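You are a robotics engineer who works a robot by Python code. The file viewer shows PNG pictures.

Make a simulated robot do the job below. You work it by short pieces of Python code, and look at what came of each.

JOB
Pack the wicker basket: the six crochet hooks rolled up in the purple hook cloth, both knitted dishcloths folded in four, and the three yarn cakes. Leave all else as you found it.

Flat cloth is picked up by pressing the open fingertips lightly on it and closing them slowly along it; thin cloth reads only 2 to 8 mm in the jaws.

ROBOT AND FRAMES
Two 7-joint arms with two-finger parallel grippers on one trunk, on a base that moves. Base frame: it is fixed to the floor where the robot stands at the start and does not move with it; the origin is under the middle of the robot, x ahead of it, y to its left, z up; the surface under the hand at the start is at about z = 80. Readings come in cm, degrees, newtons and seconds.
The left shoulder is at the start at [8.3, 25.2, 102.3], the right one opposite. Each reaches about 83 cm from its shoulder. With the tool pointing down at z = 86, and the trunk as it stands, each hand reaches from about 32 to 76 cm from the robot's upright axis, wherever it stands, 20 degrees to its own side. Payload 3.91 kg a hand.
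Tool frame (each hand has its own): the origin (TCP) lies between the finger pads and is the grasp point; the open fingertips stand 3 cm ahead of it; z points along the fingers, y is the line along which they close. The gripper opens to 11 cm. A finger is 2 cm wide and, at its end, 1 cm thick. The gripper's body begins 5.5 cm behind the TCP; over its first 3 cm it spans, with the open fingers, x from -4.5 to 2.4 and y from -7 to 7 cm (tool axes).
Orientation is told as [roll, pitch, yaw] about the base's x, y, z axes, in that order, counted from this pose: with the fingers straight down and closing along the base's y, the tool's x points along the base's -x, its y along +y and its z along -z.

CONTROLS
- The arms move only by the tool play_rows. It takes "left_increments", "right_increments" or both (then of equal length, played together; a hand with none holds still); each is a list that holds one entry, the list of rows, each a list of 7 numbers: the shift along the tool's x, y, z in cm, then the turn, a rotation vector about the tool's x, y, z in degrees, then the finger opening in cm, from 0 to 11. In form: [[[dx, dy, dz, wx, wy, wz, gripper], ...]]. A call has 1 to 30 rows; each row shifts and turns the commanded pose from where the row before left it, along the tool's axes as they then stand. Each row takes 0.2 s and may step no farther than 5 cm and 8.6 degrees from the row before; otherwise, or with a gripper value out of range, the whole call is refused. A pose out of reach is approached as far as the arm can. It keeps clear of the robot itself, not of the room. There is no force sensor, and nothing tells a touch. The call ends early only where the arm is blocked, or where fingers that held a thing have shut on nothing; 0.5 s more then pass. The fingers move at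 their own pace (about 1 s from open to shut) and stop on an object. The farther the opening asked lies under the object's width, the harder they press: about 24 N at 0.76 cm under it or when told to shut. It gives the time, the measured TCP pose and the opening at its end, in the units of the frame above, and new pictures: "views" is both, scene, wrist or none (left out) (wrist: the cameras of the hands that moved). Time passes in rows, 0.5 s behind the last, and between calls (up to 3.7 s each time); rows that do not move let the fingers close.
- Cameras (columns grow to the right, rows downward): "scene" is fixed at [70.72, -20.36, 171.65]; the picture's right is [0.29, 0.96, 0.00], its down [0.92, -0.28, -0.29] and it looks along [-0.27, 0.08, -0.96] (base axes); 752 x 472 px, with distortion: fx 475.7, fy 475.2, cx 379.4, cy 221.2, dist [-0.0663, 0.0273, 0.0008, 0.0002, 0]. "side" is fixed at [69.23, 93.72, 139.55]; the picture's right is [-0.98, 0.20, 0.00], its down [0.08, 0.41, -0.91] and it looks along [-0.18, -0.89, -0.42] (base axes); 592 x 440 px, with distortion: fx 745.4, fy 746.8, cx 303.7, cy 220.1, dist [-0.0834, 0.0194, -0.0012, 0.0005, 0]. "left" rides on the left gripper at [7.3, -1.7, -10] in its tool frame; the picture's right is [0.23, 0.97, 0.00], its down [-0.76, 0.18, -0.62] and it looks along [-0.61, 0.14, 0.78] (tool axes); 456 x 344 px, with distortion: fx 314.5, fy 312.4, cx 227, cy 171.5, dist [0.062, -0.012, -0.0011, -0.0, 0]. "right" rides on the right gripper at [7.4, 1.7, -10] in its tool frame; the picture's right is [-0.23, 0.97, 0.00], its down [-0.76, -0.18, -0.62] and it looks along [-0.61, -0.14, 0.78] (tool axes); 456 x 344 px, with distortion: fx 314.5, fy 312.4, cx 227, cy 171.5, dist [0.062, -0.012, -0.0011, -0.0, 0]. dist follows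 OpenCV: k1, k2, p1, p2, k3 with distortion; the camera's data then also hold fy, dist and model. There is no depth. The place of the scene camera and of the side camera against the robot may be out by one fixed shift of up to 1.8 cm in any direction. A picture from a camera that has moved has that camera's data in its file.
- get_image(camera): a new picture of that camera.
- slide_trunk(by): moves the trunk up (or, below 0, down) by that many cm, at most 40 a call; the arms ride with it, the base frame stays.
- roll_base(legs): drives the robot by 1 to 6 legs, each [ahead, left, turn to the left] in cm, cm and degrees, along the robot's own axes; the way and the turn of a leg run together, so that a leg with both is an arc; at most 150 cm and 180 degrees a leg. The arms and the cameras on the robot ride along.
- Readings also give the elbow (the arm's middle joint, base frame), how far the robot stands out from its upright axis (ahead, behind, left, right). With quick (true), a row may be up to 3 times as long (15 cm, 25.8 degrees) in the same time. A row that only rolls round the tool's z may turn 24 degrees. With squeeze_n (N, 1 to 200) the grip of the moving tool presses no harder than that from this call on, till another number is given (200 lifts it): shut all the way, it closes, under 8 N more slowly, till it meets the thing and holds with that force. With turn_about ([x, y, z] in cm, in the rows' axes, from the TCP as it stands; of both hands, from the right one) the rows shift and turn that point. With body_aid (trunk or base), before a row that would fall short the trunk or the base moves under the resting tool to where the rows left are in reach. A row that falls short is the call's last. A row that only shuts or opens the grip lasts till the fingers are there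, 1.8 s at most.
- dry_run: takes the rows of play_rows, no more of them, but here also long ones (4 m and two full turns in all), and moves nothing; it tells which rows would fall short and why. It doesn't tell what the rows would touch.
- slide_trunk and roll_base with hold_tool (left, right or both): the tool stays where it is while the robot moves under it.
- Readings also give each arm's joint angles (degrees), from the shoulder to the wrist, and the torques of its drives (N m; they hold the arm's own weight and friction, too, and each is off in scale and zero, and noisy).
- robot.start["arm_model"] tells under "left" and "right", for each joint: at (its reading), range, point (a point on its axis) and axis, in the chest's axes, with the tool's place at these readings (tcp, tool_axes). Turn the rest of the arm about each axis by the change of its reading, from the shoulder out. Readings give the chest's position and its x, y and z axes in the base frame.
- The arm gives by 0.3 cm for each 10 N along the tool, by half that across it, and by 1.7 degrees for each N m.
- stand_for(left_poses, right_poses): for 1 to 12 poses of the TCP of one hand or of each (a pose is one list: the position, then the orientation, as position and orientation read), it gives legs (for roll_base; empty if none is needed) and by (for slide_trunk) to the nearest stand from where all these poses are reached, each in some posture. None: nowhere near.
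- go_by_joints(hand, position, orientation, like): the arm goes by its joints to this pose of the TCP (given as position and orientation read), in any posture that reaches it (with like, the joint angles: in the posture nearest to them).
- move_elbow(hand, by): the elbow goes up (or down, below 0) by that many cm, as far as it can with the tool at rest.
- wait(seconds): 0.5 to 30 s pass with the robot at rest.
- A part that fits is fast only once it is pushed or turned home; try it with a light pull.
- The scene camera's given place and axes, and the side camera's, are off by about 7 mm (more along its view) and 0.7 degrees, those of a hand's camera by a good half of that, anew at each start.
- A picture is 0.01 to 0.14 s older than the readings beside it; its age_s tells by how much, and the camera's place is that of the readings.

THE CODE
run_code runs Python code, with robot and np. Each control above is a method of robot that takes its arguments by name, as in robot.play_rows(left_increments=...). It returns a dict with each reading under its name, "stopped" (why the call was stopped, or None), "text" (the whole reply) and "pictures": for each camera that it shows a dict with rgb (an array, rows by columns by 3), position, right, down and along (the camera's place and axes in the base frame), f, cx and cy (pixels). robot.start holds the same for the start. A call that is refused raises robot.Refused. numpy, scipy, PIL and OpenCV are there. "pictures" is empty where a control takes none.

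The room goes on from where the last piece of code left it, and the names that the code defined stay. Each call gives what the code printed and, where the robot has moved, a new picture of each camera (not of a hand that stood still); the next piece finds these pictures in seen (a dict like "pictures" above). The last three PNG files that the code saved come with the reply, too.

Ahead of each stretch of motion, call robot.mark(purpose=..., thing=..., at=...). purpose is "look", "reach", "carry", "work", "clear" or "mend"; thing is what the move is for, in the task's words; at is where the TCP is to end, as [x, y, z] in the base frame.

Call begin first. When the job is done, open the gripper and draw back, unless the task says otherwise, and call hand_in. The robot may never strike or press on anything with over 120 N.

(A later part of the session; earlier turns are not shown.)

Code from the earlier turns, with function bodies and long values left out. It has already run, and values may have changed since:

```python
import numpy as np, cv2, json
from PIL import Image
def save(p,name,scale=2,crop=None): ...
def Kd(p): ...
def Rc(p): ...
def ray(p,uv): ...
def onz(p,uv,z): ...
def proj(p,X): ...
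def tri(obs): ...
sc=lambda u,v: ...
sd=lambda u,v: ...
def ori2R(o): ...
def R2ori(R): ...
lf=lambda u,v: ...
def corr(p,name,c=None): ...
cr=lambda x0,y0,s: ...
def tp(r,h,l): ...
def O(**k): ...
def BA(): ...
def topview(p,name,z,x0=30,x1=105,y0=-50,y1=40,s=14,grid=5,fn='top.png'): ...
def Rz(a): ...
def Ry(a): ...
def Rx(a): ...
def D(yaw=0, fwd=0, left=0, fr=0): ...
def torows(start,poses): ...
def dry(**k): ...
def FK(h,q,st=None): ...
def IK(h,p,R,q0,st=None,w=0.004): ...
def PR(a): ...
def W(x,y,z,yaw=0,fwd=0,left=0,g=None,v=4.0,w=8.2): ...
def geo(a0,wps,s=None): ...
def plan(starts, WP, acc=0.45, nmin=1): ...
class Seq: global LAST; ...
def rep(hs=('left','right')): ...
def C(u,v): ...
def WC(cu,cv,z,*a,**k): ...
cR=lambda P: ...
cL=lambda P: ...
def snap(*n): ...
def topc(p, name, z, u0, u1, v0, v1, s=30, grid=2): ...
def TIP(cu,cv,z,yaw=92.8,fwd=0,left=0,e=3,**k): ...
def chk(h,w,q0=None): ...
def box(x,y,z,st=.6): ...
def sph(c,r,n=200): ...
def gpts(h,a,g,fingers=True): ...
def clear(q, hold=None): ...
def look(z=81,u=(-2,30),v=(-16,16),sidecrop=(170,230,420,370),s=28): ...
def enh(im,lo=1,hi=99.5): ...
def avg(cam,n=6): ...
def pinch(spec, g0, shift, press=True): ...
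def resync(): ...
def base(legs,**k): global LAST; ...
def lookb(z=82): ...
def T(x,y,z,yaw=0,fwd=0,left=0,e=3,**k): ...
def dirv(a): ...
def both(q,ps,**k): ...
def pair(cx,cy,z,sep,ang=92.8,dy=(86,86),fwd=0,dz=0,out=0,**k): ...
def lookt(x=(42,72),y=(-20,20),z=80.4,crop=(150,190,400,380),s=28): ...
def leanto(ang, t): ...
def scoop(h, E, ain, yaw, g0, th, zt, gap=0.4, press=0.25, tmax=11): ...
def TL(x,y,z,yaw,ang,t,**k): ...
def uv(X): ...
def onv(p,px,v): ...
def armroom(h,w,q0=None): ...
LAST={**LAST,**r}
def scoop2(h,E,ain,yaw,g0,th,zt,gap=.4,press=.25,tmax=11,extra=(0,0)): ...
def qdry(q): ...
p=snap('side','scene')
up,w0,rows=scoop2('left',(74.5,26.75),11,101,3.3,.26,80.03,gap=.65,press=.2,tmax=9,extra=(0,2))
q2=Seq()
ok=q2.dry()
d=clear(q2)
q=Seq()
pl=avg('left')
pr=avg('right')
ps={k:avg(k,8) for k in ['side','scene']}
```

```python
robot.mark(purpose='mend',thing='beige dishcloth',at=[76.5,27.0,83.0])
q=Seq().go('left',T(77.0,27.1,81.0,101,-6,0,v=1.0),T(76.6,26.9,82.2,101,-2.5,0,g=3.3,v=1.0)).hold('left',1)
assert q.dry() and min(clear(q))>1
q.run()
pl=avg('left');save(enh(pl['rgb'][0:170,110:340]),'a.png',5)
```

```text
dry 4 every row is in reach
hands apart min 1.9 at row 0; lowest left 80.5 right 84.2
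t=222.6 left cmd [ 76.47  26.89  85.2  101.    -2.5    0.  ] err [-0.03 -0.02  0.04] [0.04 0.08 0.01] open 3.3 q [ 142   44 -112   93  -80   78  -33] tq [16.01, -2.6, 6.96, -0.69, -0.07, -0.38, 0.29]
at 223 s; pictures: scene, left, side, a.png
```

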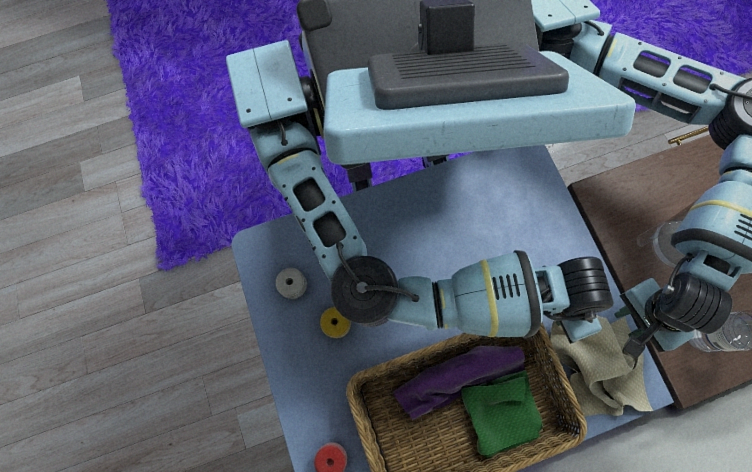

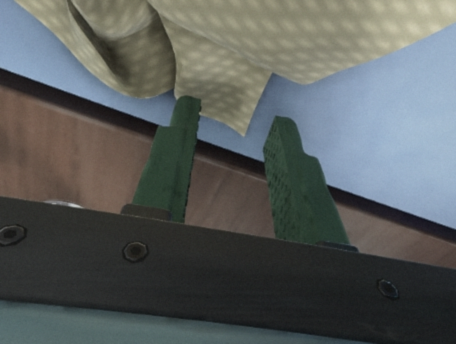

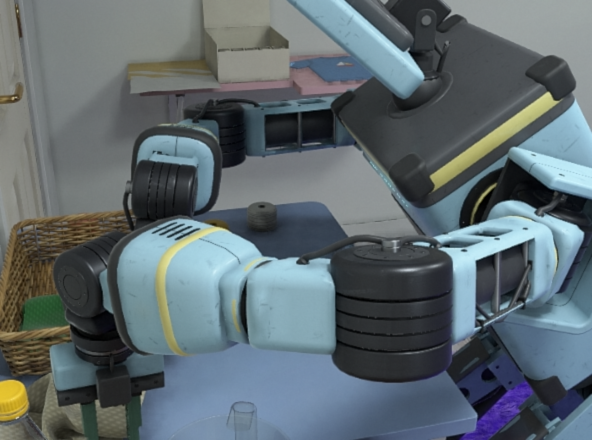

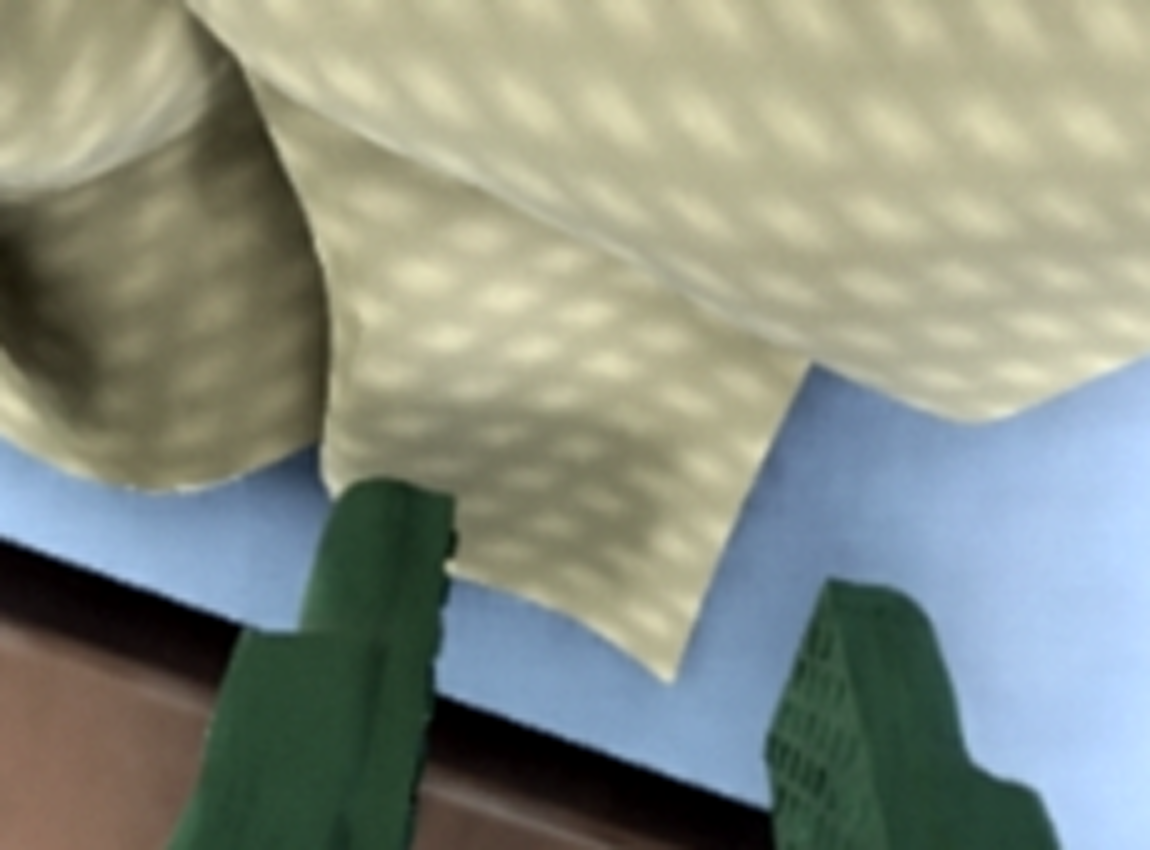

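```python
Lw=corr(pl,'left')
for px in [(670,683),(812,362),(735,520),(570,612),(450,572),(325,480)]:
    p_=(110+px[0]/5-.4,px[1]/5-.4);print(px,onz(Lw,p_,80.4).round(2),onz(Lw,p_,81.2).round(2))
```

```text
(670, 683) [75.35 28.26 80.4 ] [75.56 27.82 81.2 ]
(812, 362) [75.72 24.5  80.4 ] [75.92 24.26 81.2 ]
(735, 520) [75.62 26.24 80.4 ] [75.82 25.91 81.2 ]
(570, 612) [76.69 27.93 80.4 ] [76.84 27.51 81.2 ]
(450, 572) [78.01 28.05 80.4 ] [78.09 27.62 81.2 ]
(325, 480) [79.52 27.64 80.4 ] [79.51 27.23 81.2 ]
at 223 s; pictures: none, as the robot has not moved
```

```python
up,w0,rows=scoop2('left',(75.65,26.45),6,96,3.3,.12,80.1,gap=.75,press=.2,tmax=6,extra=(0,0))
print(w0['a'],rows[-1])
q=Seq().go('left',w0)
q2=Seq();q2.r['left']=q.r['left']+rows
ok=q2.dry();d=clear(q2);assert ok and min(d)>1
q.run()
pl=avg('left');save(enh(pl['rgb'][0:170,110:340]),'a.png',5)
```

```text
[76.46 26.53 82.97 96.   -1.67 -0.09] (array([77.66, 26.66, 82.98, 96.  , -5.27, -0.29]), 0.0)
dry 13 every row is in reach
hands apart min 1.2 at row 3; lowest left 79.7 right 84.2
t=223.7 left cmd [76.46 26.53 82.97 96.   -1.67 -0.09] err [0.04 0.02 0.33] [ 0.11 -0.11  0.2 ] open 3.32 q [ 139   43 -112   92  -81   77  -38] tq [13.45, -2.67, 5.19, 0.13, 0.4, -0.35, 0.11]
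at 224 s; pictures: scene, left, side, a.png
```

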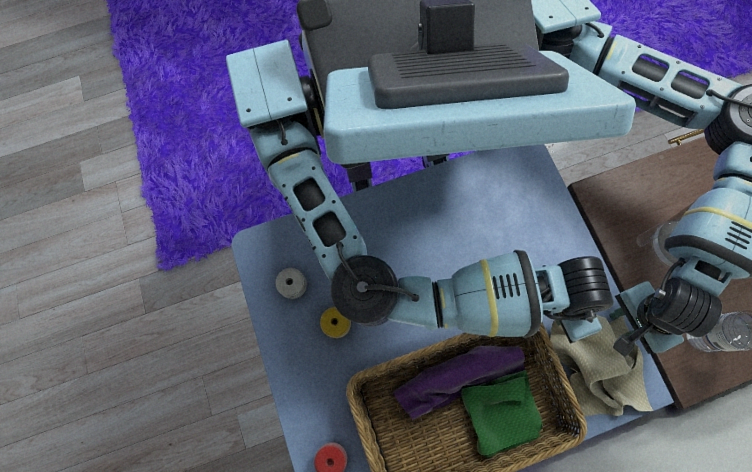

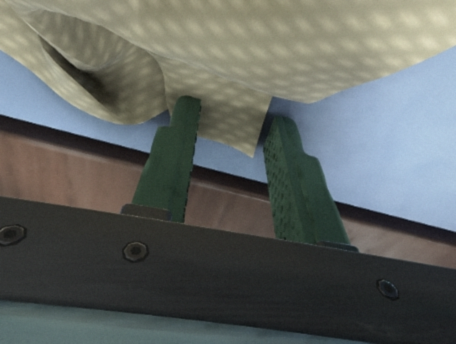

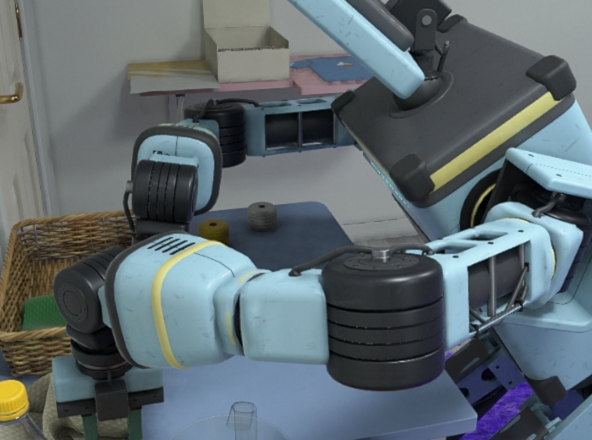

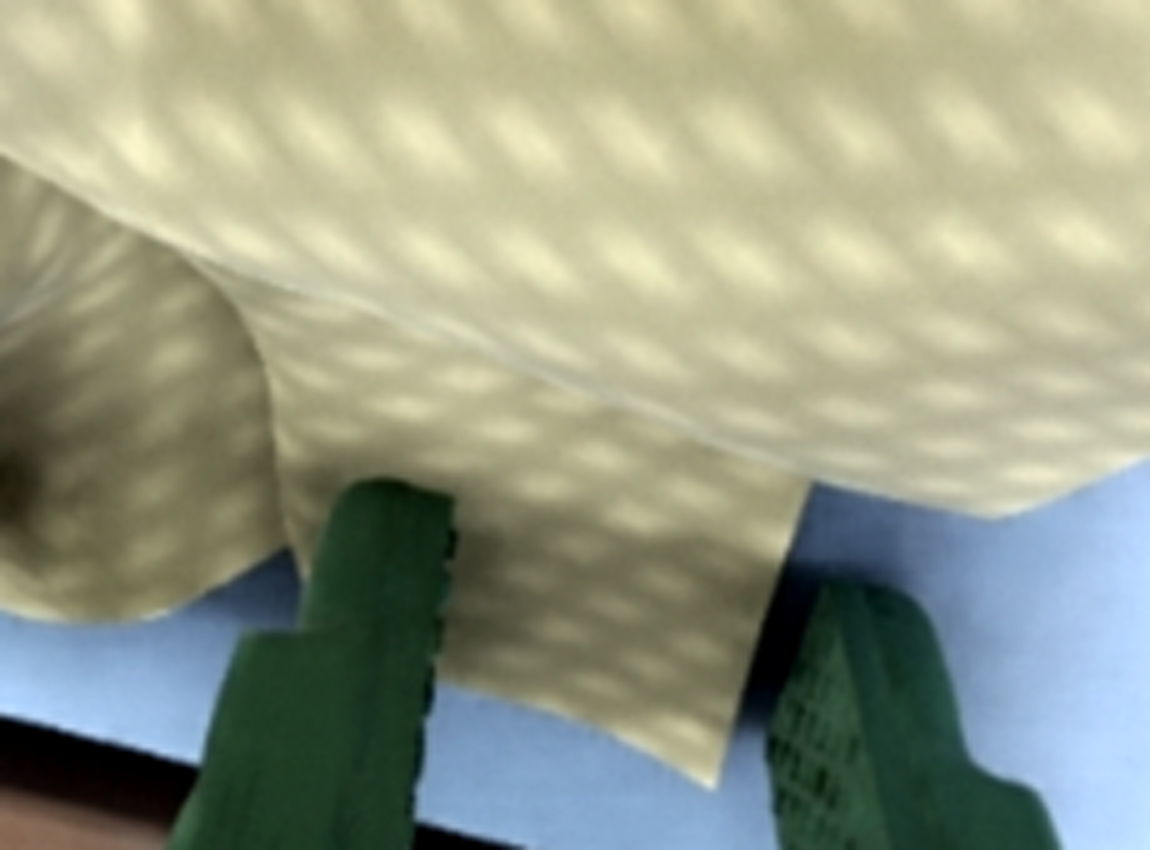

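```python
up,w0,rows=scoop2('left',(75.65,26.45),6,96,3.3,.185,80.15,gap=.75,press=.22,tmax=7,extra=(0,0))
q=Seq();q.r['left']=rows
q.run(squeeze_n=24)
print(LAST['left_opening'])
pl=avg('left');save(enh(pl['rgb'][0:170,110:340]),'a.png',5)
```

```text
t=226.1 left cmd [77.57 26.65 83.05 96.   -6.99 -0.39] err [-0.   -0.07  0.18] [ 0.2   0.02 -0.32] open 0.19 q [ 140   44 -112   94  -86   74  -36] tq [13.94, -2.99, 5.39, 0.03, 0.03, -0.4, 0.23]
0.19
at 226 s; pictures: scene, left, side, a.png
```

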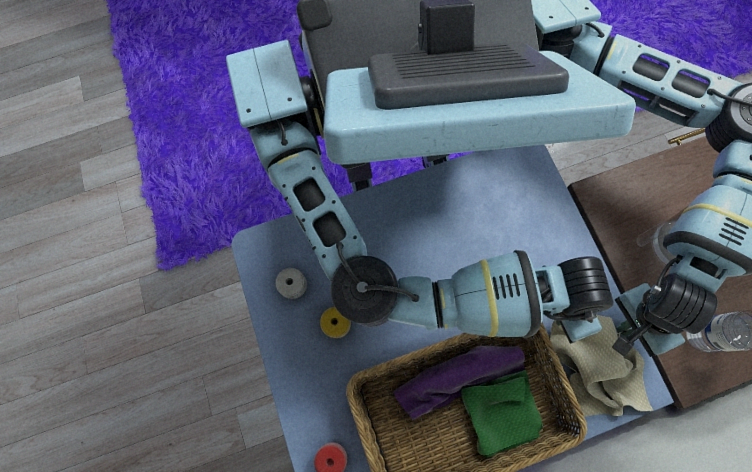

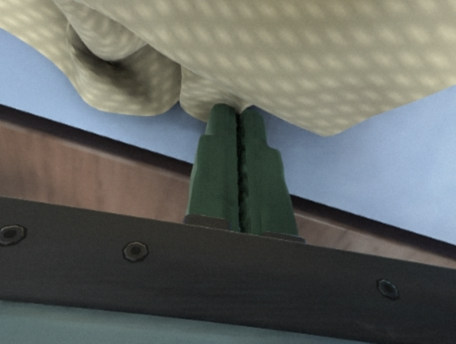

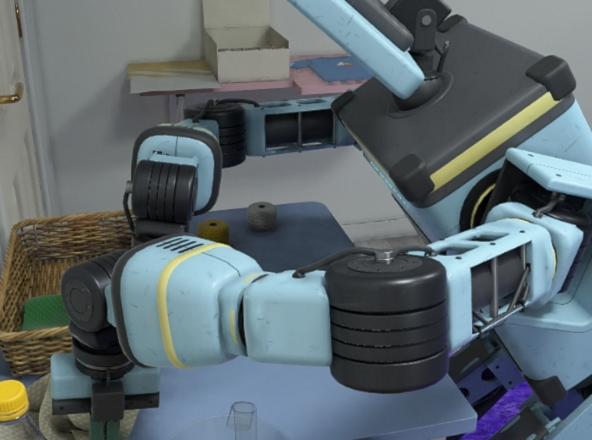

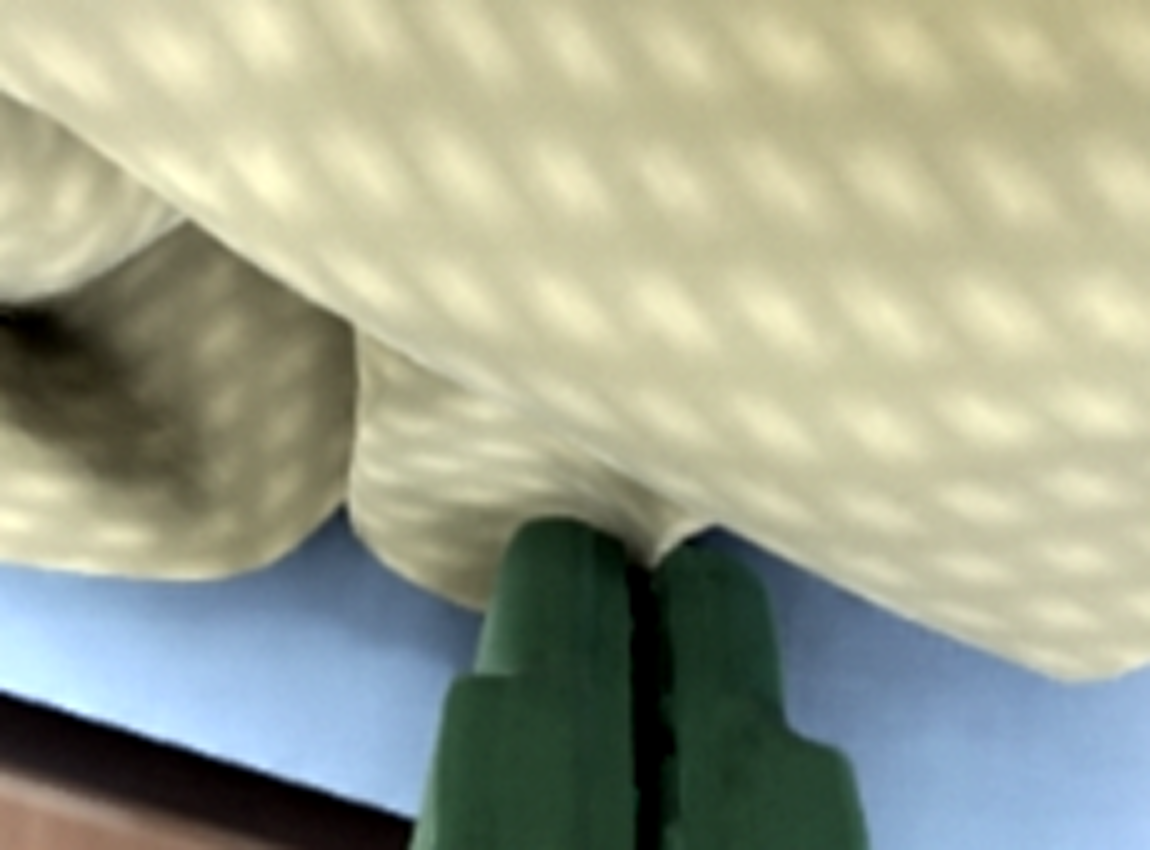

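```python
robot.mark(purpose='work',thing='beige dishcloth',at=[66.0,16.0,100.0])
q=Seq().both([T(76,27,84,96,-7,3,v=1.5),T(70.5,26.5,90.5,94,-6,7,v=2.5),T(66.5,25.3,97,92.8,-5,10,v=2.5)],[T(71.3,13.8,86,91.5,-9,-9,v=1.5),T(68.5,9.8,91.5,92,-6,-10,v=2.5),T(67.2,6.8,97,92.8,-5,-12,v=2.5)])
assert q.dry() and min(clear(q))>1
q.run()
pl=avg('left');pr=avg('right');save(enh(pl['rgb']),'a.png',2);save(enh(pr['rgb']),'b.png',2)
p=snap('side');save(enh(p['side']['rgb'][200:440,0:300]),'c.png',3.5)
```

```text
dry 11 every row is in reach
hands apart min 1.6 at row 0; lowest left 80.7 right 84.4
t=228.8 left cmd [66.22 25.81 99.94 92.8  -5.   10.  ] err [ 0.02 -0.01 -0.  ] [-0.04 -0.02 -0.22] open 0.19 q [152  58 -94 112 -68  91 -32] tq [12.24, -4.67, 6.91, -2.41, 0.12, -0.59, 0.19]
t=228.8 right cmd [ 66.98   6.16  99.92  92.8   -5.   -12.  ] err [-0.07  0.01  0.02] [ 0.07 -0.28  0.18] open 0.19 q [133   7 -72  90  96 -96  -9] tq [17.88, 0.77, 7.93, -1.22, -0.04, 0.11, -0.09]
at 229 s; pictures: scene, right, left, side, a.png, b.png, c.png
```

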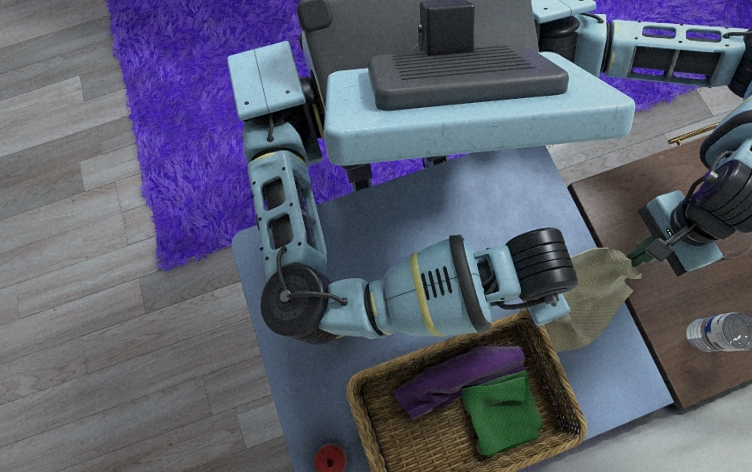

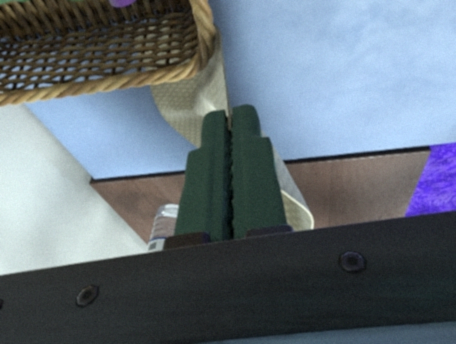

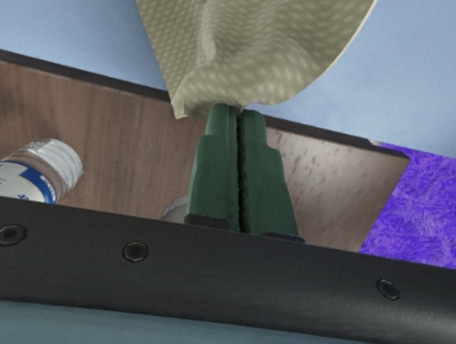

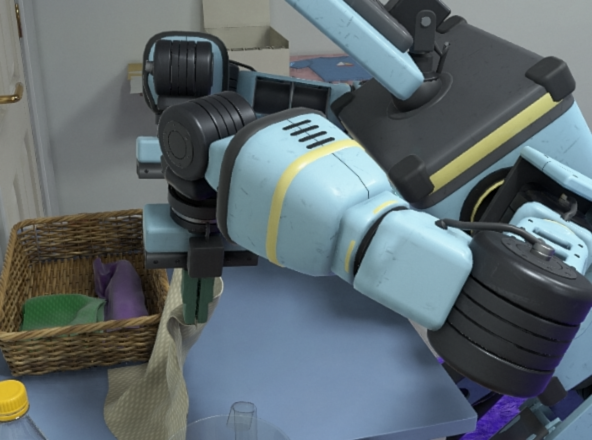

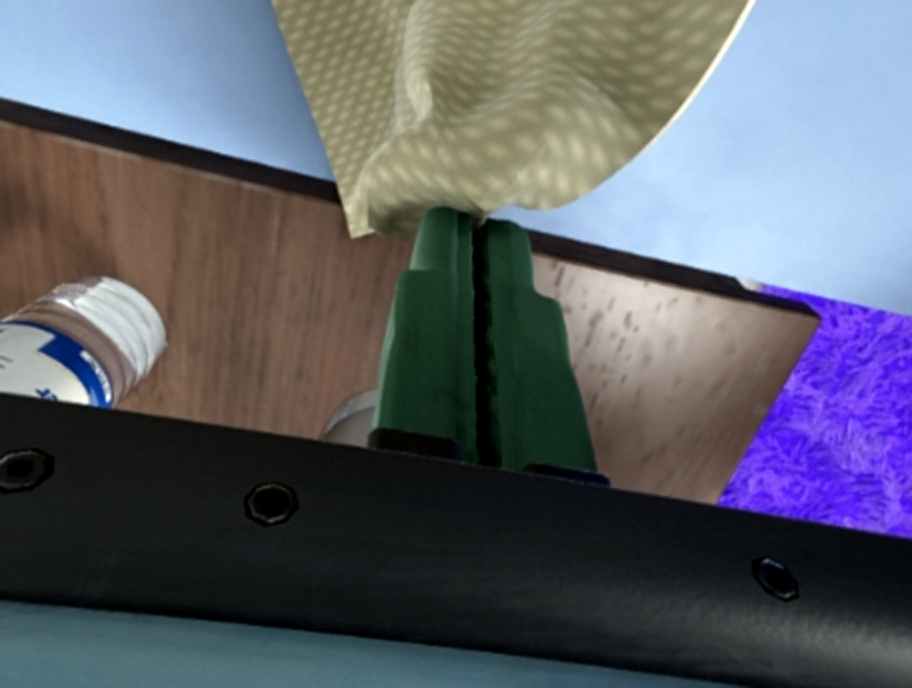

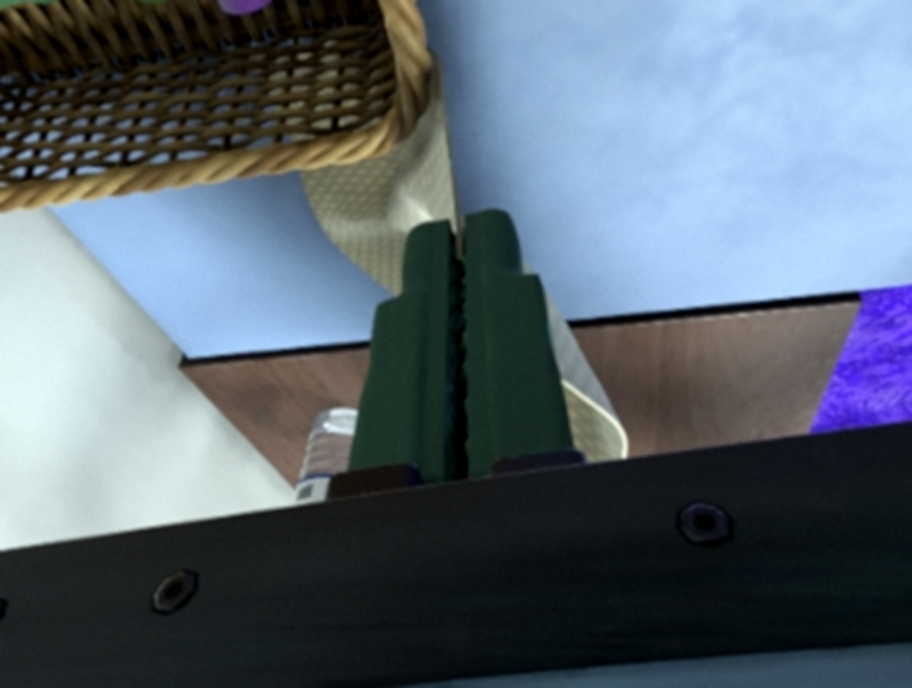

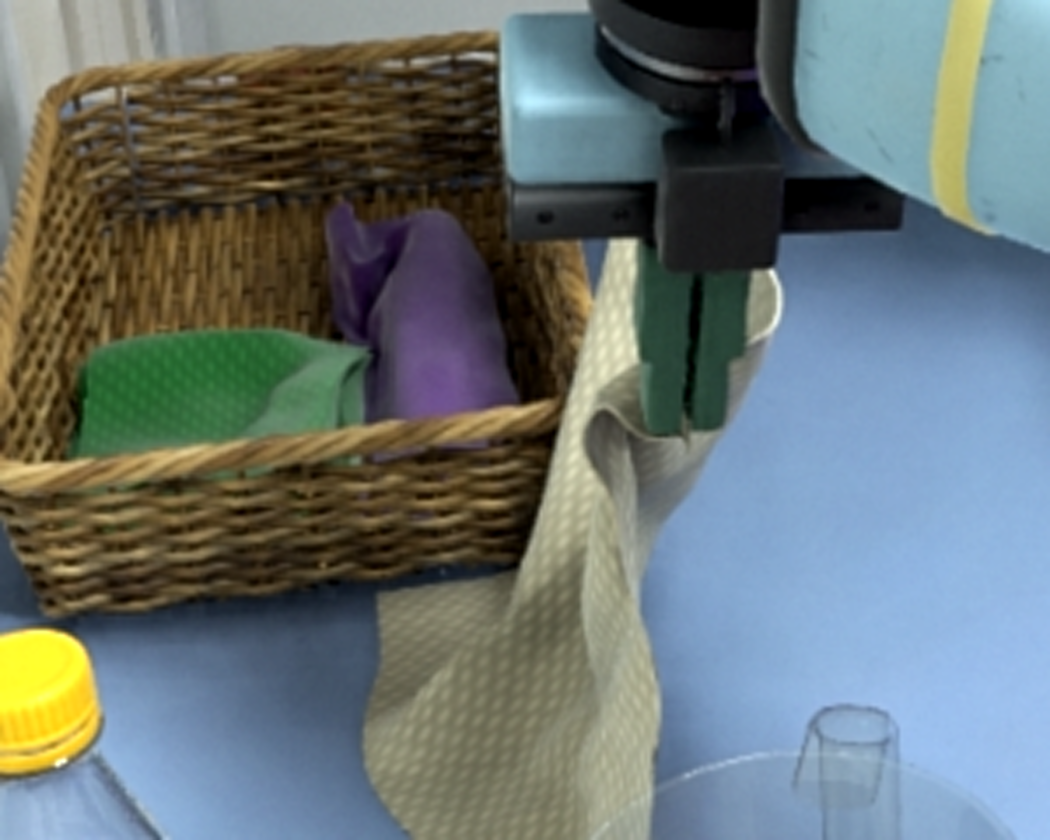

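```python
r=base([[-8,0,0]])
assert not r['stopped']
def pr2(cx,cy,z,sep,fwd,out,**k): return pair(cx,cy,z,sep,92.8,(0,0),fwd,out=out,**k)
for out in (8,12,16,20):
    q=both(Seq(),[pr2(60,12,104,20,-6,out,v=2.5),pr2(62.5,4,106.3,20.8,-8,out,v=2.5),pr2(63.5,0,106.3,21,-8,out,v=2.5)])
    print(out,qdry(q))
```

```text
None [11.09, -0.02, 0.1] [17.72, 0.02, 103.3]
t=230.7 left cmd [58.31 25.69 99.94 92.5  -5.07 10.07] err [0. 0. 0.] [ 0. -0. -0.] open 0.19 q [152  58 -94 112 -68  91 -32] tq [11.81, -3.71, 6.43, -1.49, 0.15, -0.46, 0.21]
t=230.7 right cmd [ 58.98   6.02  99.87  92.71  -5.1  -12.04] err [0. 0. 0.] [-0.  0.  0.] open 0.19 q [133   7 -72  90  96 -96  -9] tq [17.13, 1.02, 7.82, -1.28, 0.01, 0.18, -0.16]
8 (True, 'dry 11 every row is in reach\n')
12 (True, 'dry 11 every row is in reach\n')
16 (True, 'dry 11 every row is in reach\n')
20 (True, 'dry 11 every row is in reach\n')
at 231 s; pictures: scene, right, left, side
```

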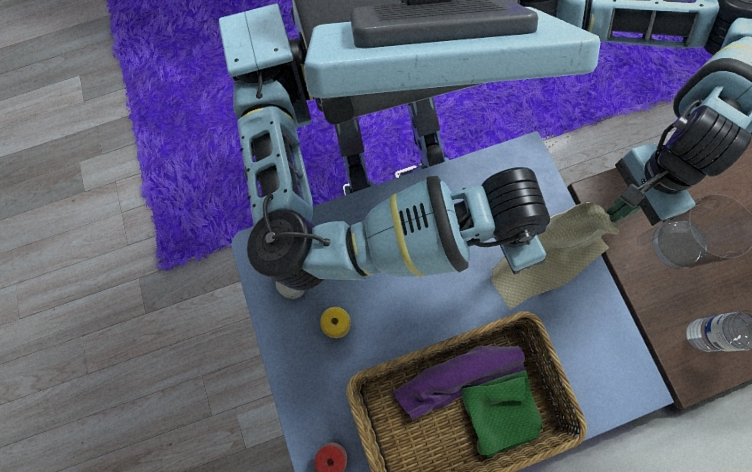

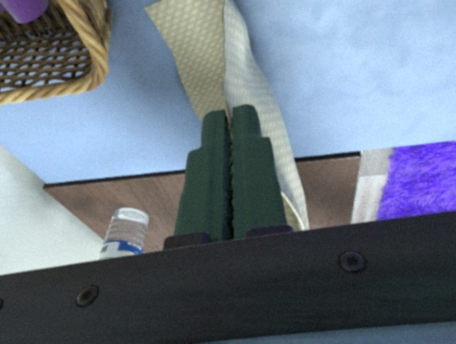

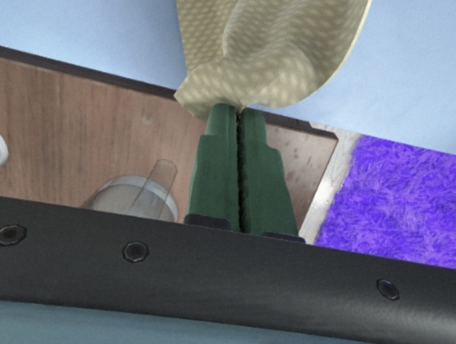

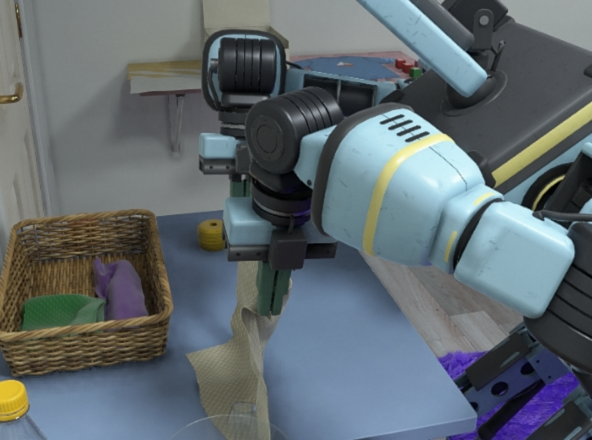

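```python
robot.mark(purpose='work',thing='beige dishcloth',at=[63.0,0.0,109.2])
q=both(Seq(),[pr2(60,12,104,20,-6,9,v=2.5),pr2(62.5,4,106.3,20.8,-8,8,v=2.5),pr2(63.5,0,106.3,21,-8,8,v=2.0)])
assert q.dry() and min(clear(q))>1
q.run()
pl=avg('left');pr=avg('right');save(enh(pl['rgb']),'a.png',2);save(enh(pr['rgb']),'b.png',2)
p=snap('side');save(enh(p['side']['rgb'][130:400,120:340]),'c.png',4)
```

```text
dry 11 every row is in reach
hands apart min 9.6 at row 0; lowest left 97.6 right 97.5
t=233.8 left cmd [ 62.55  10.88 109.24  92.8   -8.     8.  ] err [-0.03 -0.   -0.03] [-0.18 -0.03 -0.08] open 0.19 q [155  29 -88  90 -67  96 -23] tq [14.61, -1.64, 6.36, -2.36, -0.11, -0.61, 0.24]
t=233.8 right cmd [ 63.62 -10.92 109.24  92.8   -8.    -8.  ] err [-0.01  0.04  0.04] [0.17 0.19 0.  ] open 0.19 q [ 145   27  -74   87  105 -105  -27] tq [17.16, -1.02, 6.68, -2.3, -0.04, 0.13, -0.06]
at 235 s; pictures: scene, right, left, side, a.png, b.png, c.png
```

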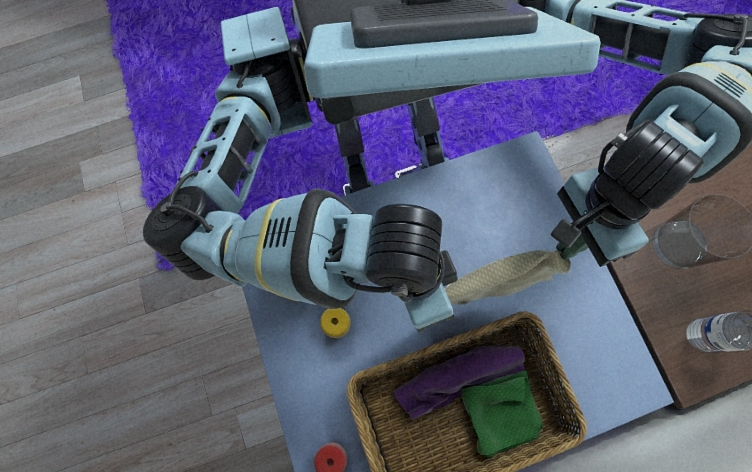

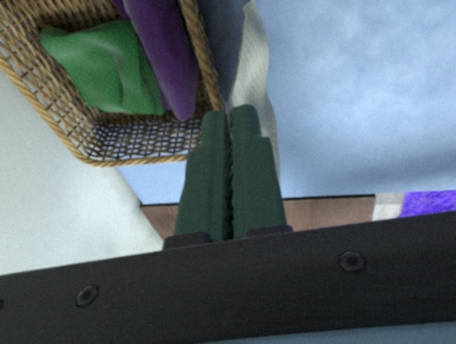

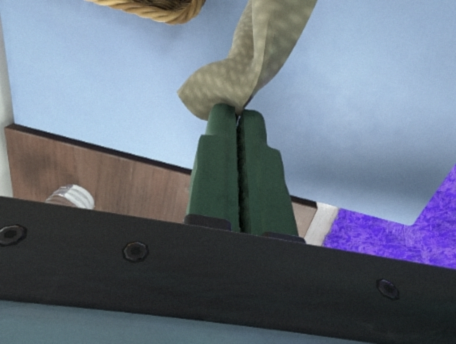

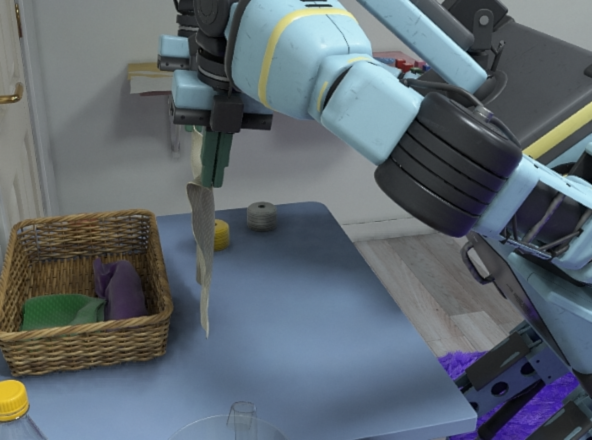

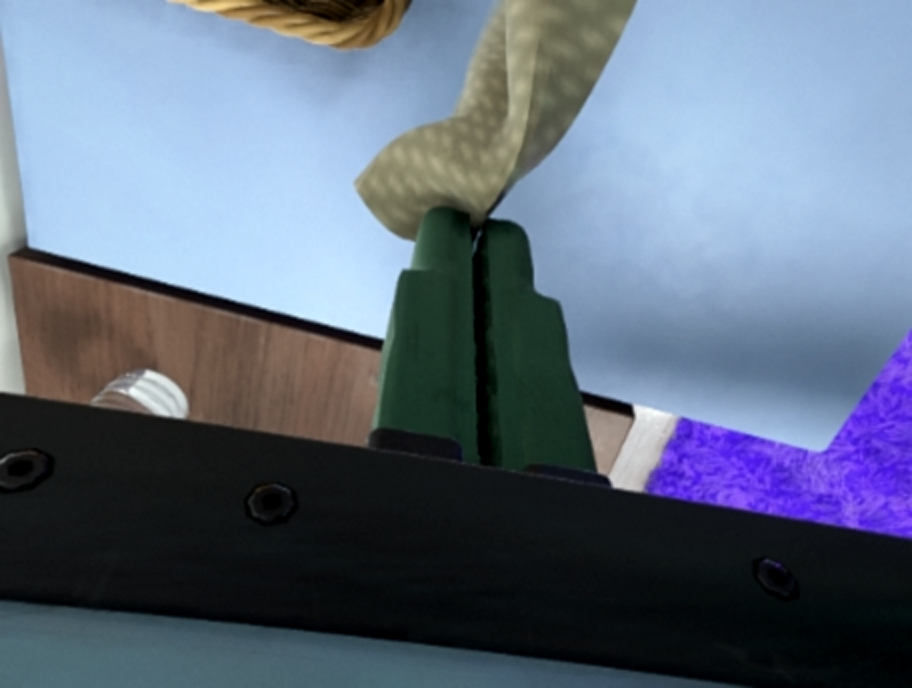

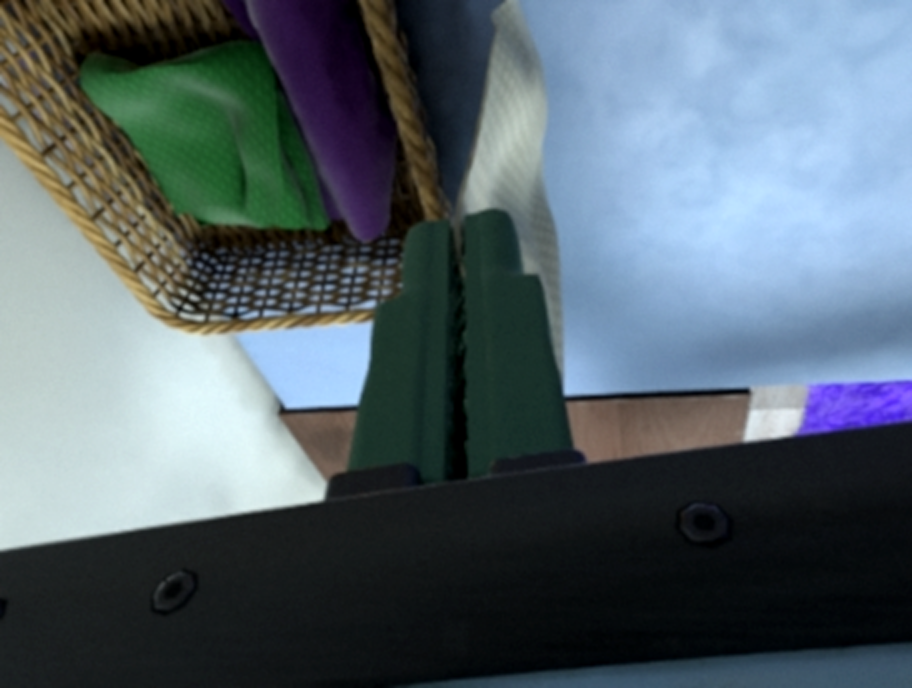

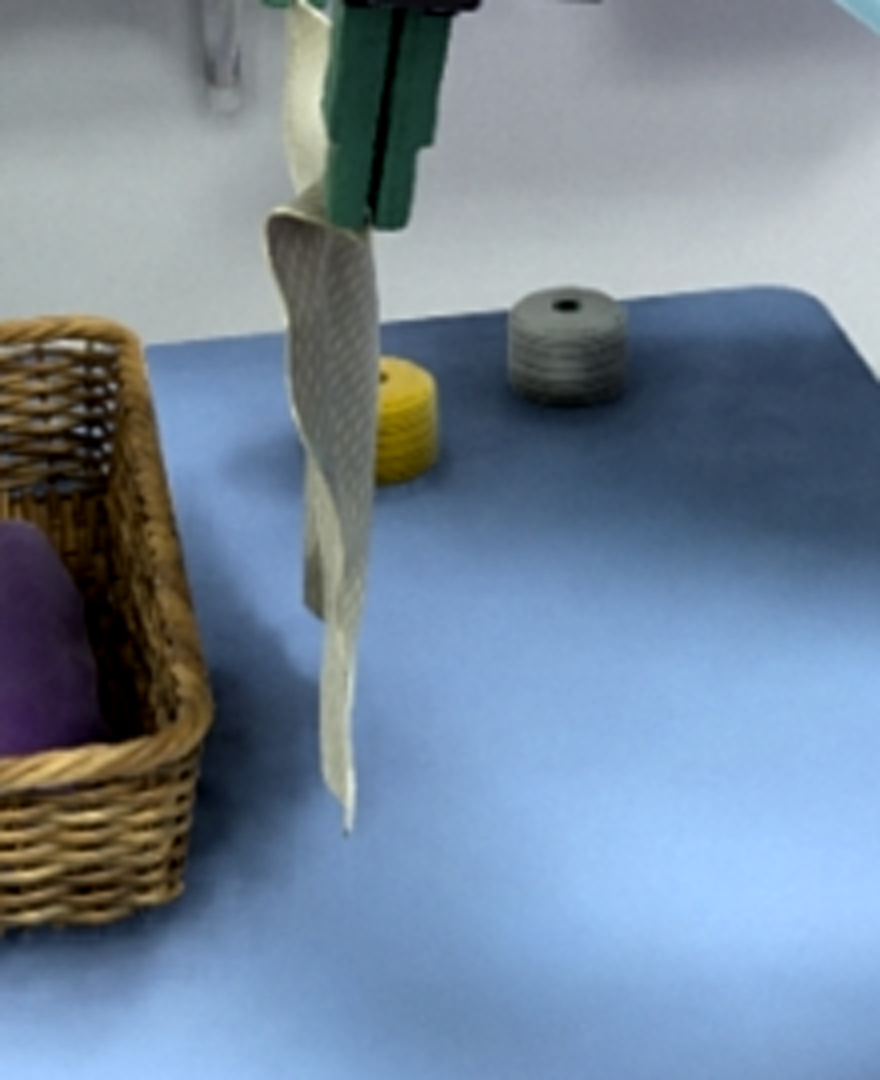

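```python
ps={k:avg(k,6) for k in ['side','scene']};S=corr(ps['side'],'side');Sc=corr(ps['scene'],'scene');Rw=corr(pr,'right')
def ony(p,px,y):
    o,d=ray(p,px);return (o+d*(y-o[1])/d[1]).round(1)
for y in (10,11,12,13): print(ony(S,(206.5,338),y),ony(S,(200,284),-y))
print(tri([(S,(200,284)),(Rw,(254,0))]))
save(enh(ps['scene']['rgb'][220:330,420:610]),'a.png',6)
print(proj(Sc,[[63,12,83],[64,-12,82],[63,12,106]]))
```

```text
[64.6 10.  84.1] [ 64.1 -10.   81.1]
[64.6 11.  84.7] [ 64.1 -11.   80.6]
[64.7 12.  85.4] [ 64. -12.  80.]
[64.7 13.  86. ] [ 64.  -13.   79.5]
(array([64.37, -7.38, 82.62]), [0.14, 0.14])
[[527.17 277.64]
 [408.99 319.79]
 [573.52 248.29]]
at 235 s; pictures: a.png
```

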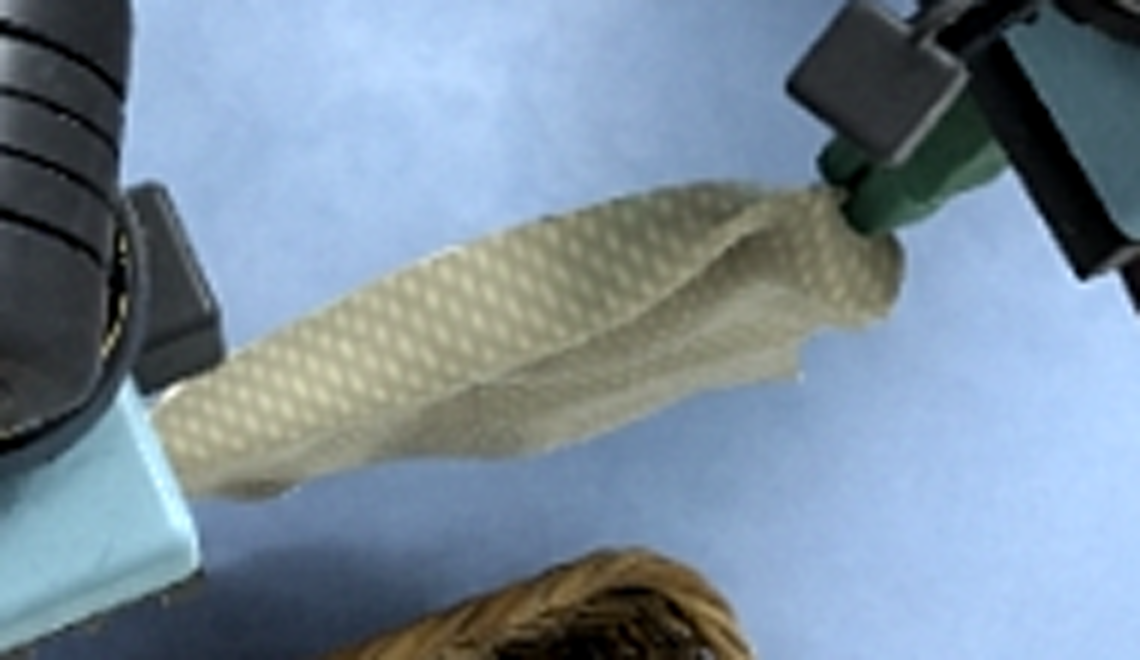

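```python
print(tri([(S,(206.5,338)),(Sc,(553,282.6))]))
pl=avg('left',8);Lw=corr(pl,'left')
print(tri([(S,(187,184)),(Lw,(178,91))]))
save(enh(pl['rgb'][0:150,160:330]),'a.png',6)
save(enh(ps['side']['rgb'][115:265,165:245]),'b.png',8)
save(enh(ps['scene']['rgb'][230:295,520:590]),'c.png',14)
```

```text
(array([65.2 , 14.76, 87.17]), [0.4, 0.4])
(array([ 65.79,   9.82, 106.08]), [0.01, 0.01])
at 235 s; pictures: a.png, b.png, c.png
```

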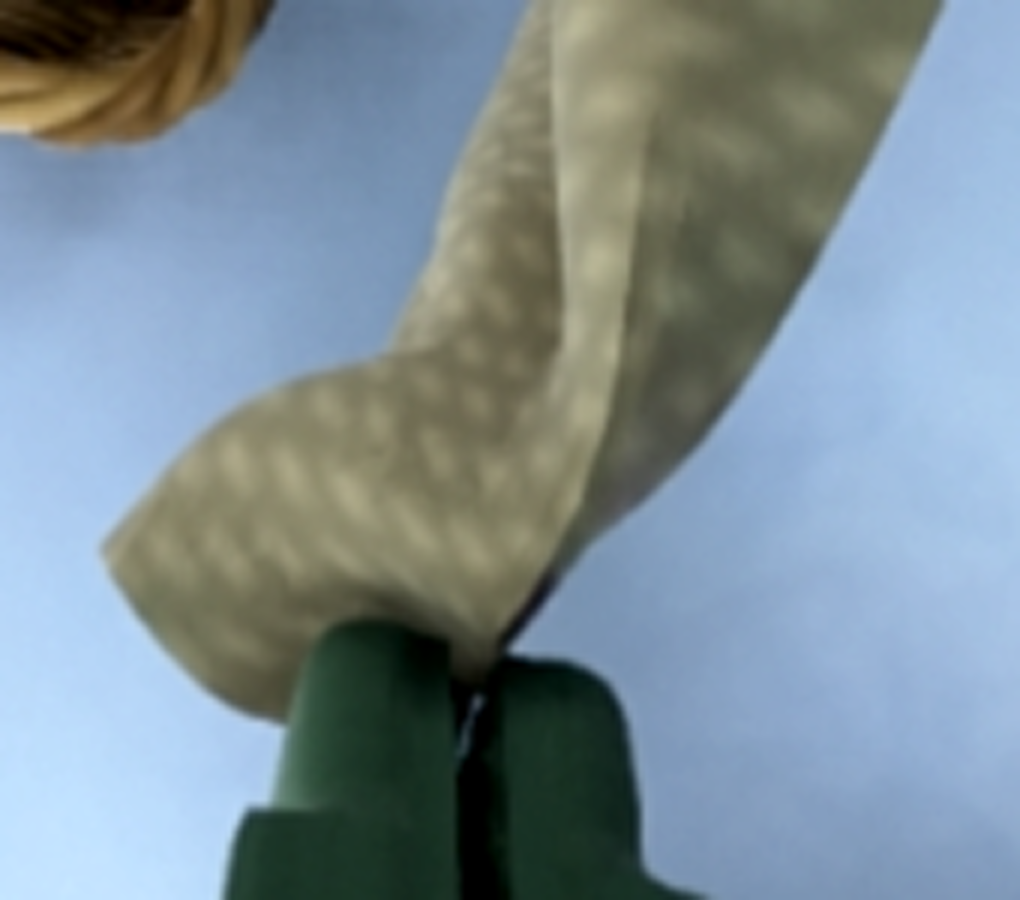

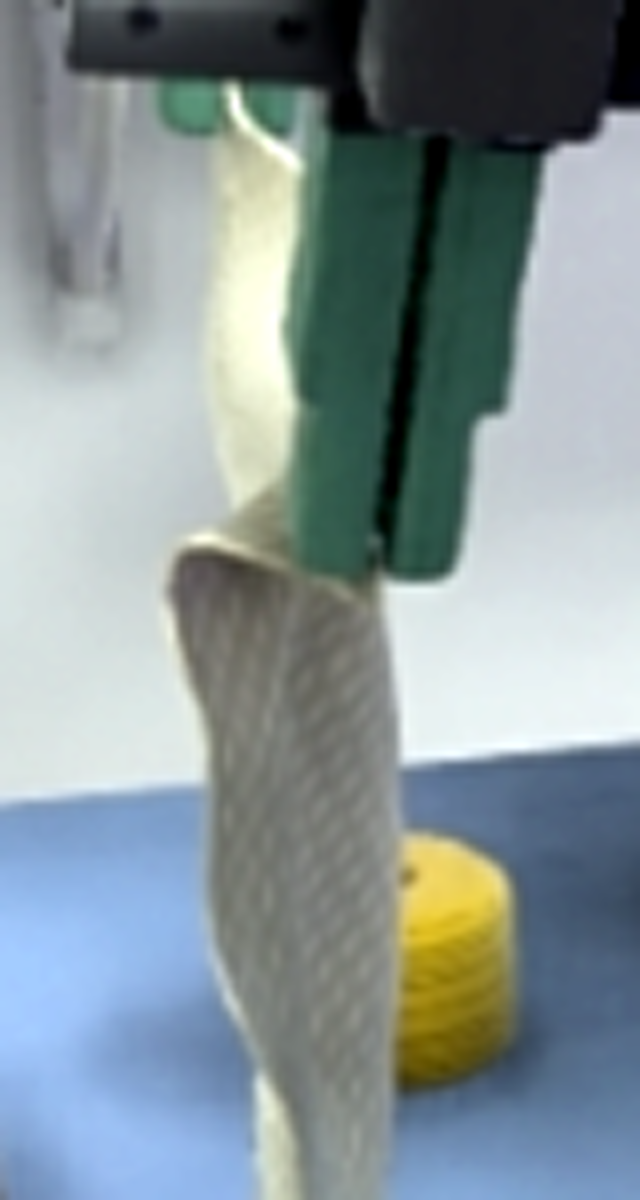

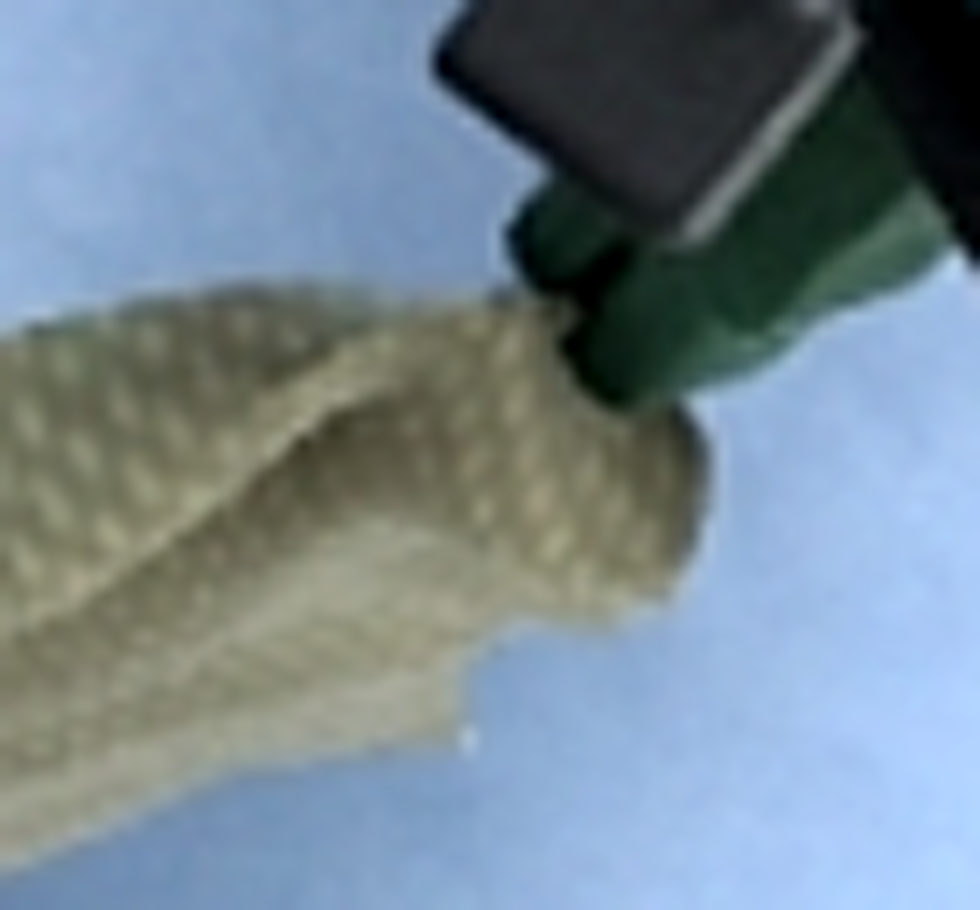

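```python
def pr3(cx,z,fwd,out,dl,cy=0,sep=21,dxl=0,**k):
    s=np.sqrt(sep**2-dl**2-dxl**2);L,R=pair(cx,cy,z,s,92.8,(0,0),fwd,out=out,**k);L['a']=L['a']+[dxl,0,-dl,0,0,0];return L,R
for out in (8,12,16,20):
    q=both(Seq(),[pr3(63.8,105.4,-8,8,3.6,v=1.5),pr3(62.4,103.5,-7,out,3.7,v=1.6),pr3(57.8,101,-3,out,3.6,v=2),pr3(52,97,3,out,3.5,v=2),pr3(46.2,92.8,8,out,3.4,v=2)])
    ok,t=qdry(q);print(out,ok,t[:200])
    if ok: break
assert ok and min(clear(q))>1
robot.mark(purpose='work',thing='beige dishcloth',at=[46.5,0.0,95.0])
q.run()
p=lookt(x=(40,70))
pl=avg('left');save(enh(pl['rgb']),'c.png',2)
```

```text
8 True dry 16 every row is in reach

hands apart min 9.7 at row 4; lowest left 89.1 right 92.5
t=239.0 left cmd [46.09 10.79 92.34 92.8   8.    8.  ] err [-0.1  -0.05 -0.02] [-0.2   0.31  0.03] open 0.19 q [144  40 -92 130 -64  80   2] tq [11.57, -1.49, 6.3, -1.7, 0.27, -0.39, 0.2]
t=239.0 right cmd [ 47.14 -10.75  95.74  92.8    8.    -8.  ] err [-0.06  0.02  0.08] [-0.13  0.22  0.05] open 0.19 q [134  38 -76 125 116 -94  -1] tq [13.49, -0.94, 6.27, -2.08, 0.15, 0.2, -0.06]
at 239 s; pictures: scene, right, left, side, b.png, a.png, c.png
```

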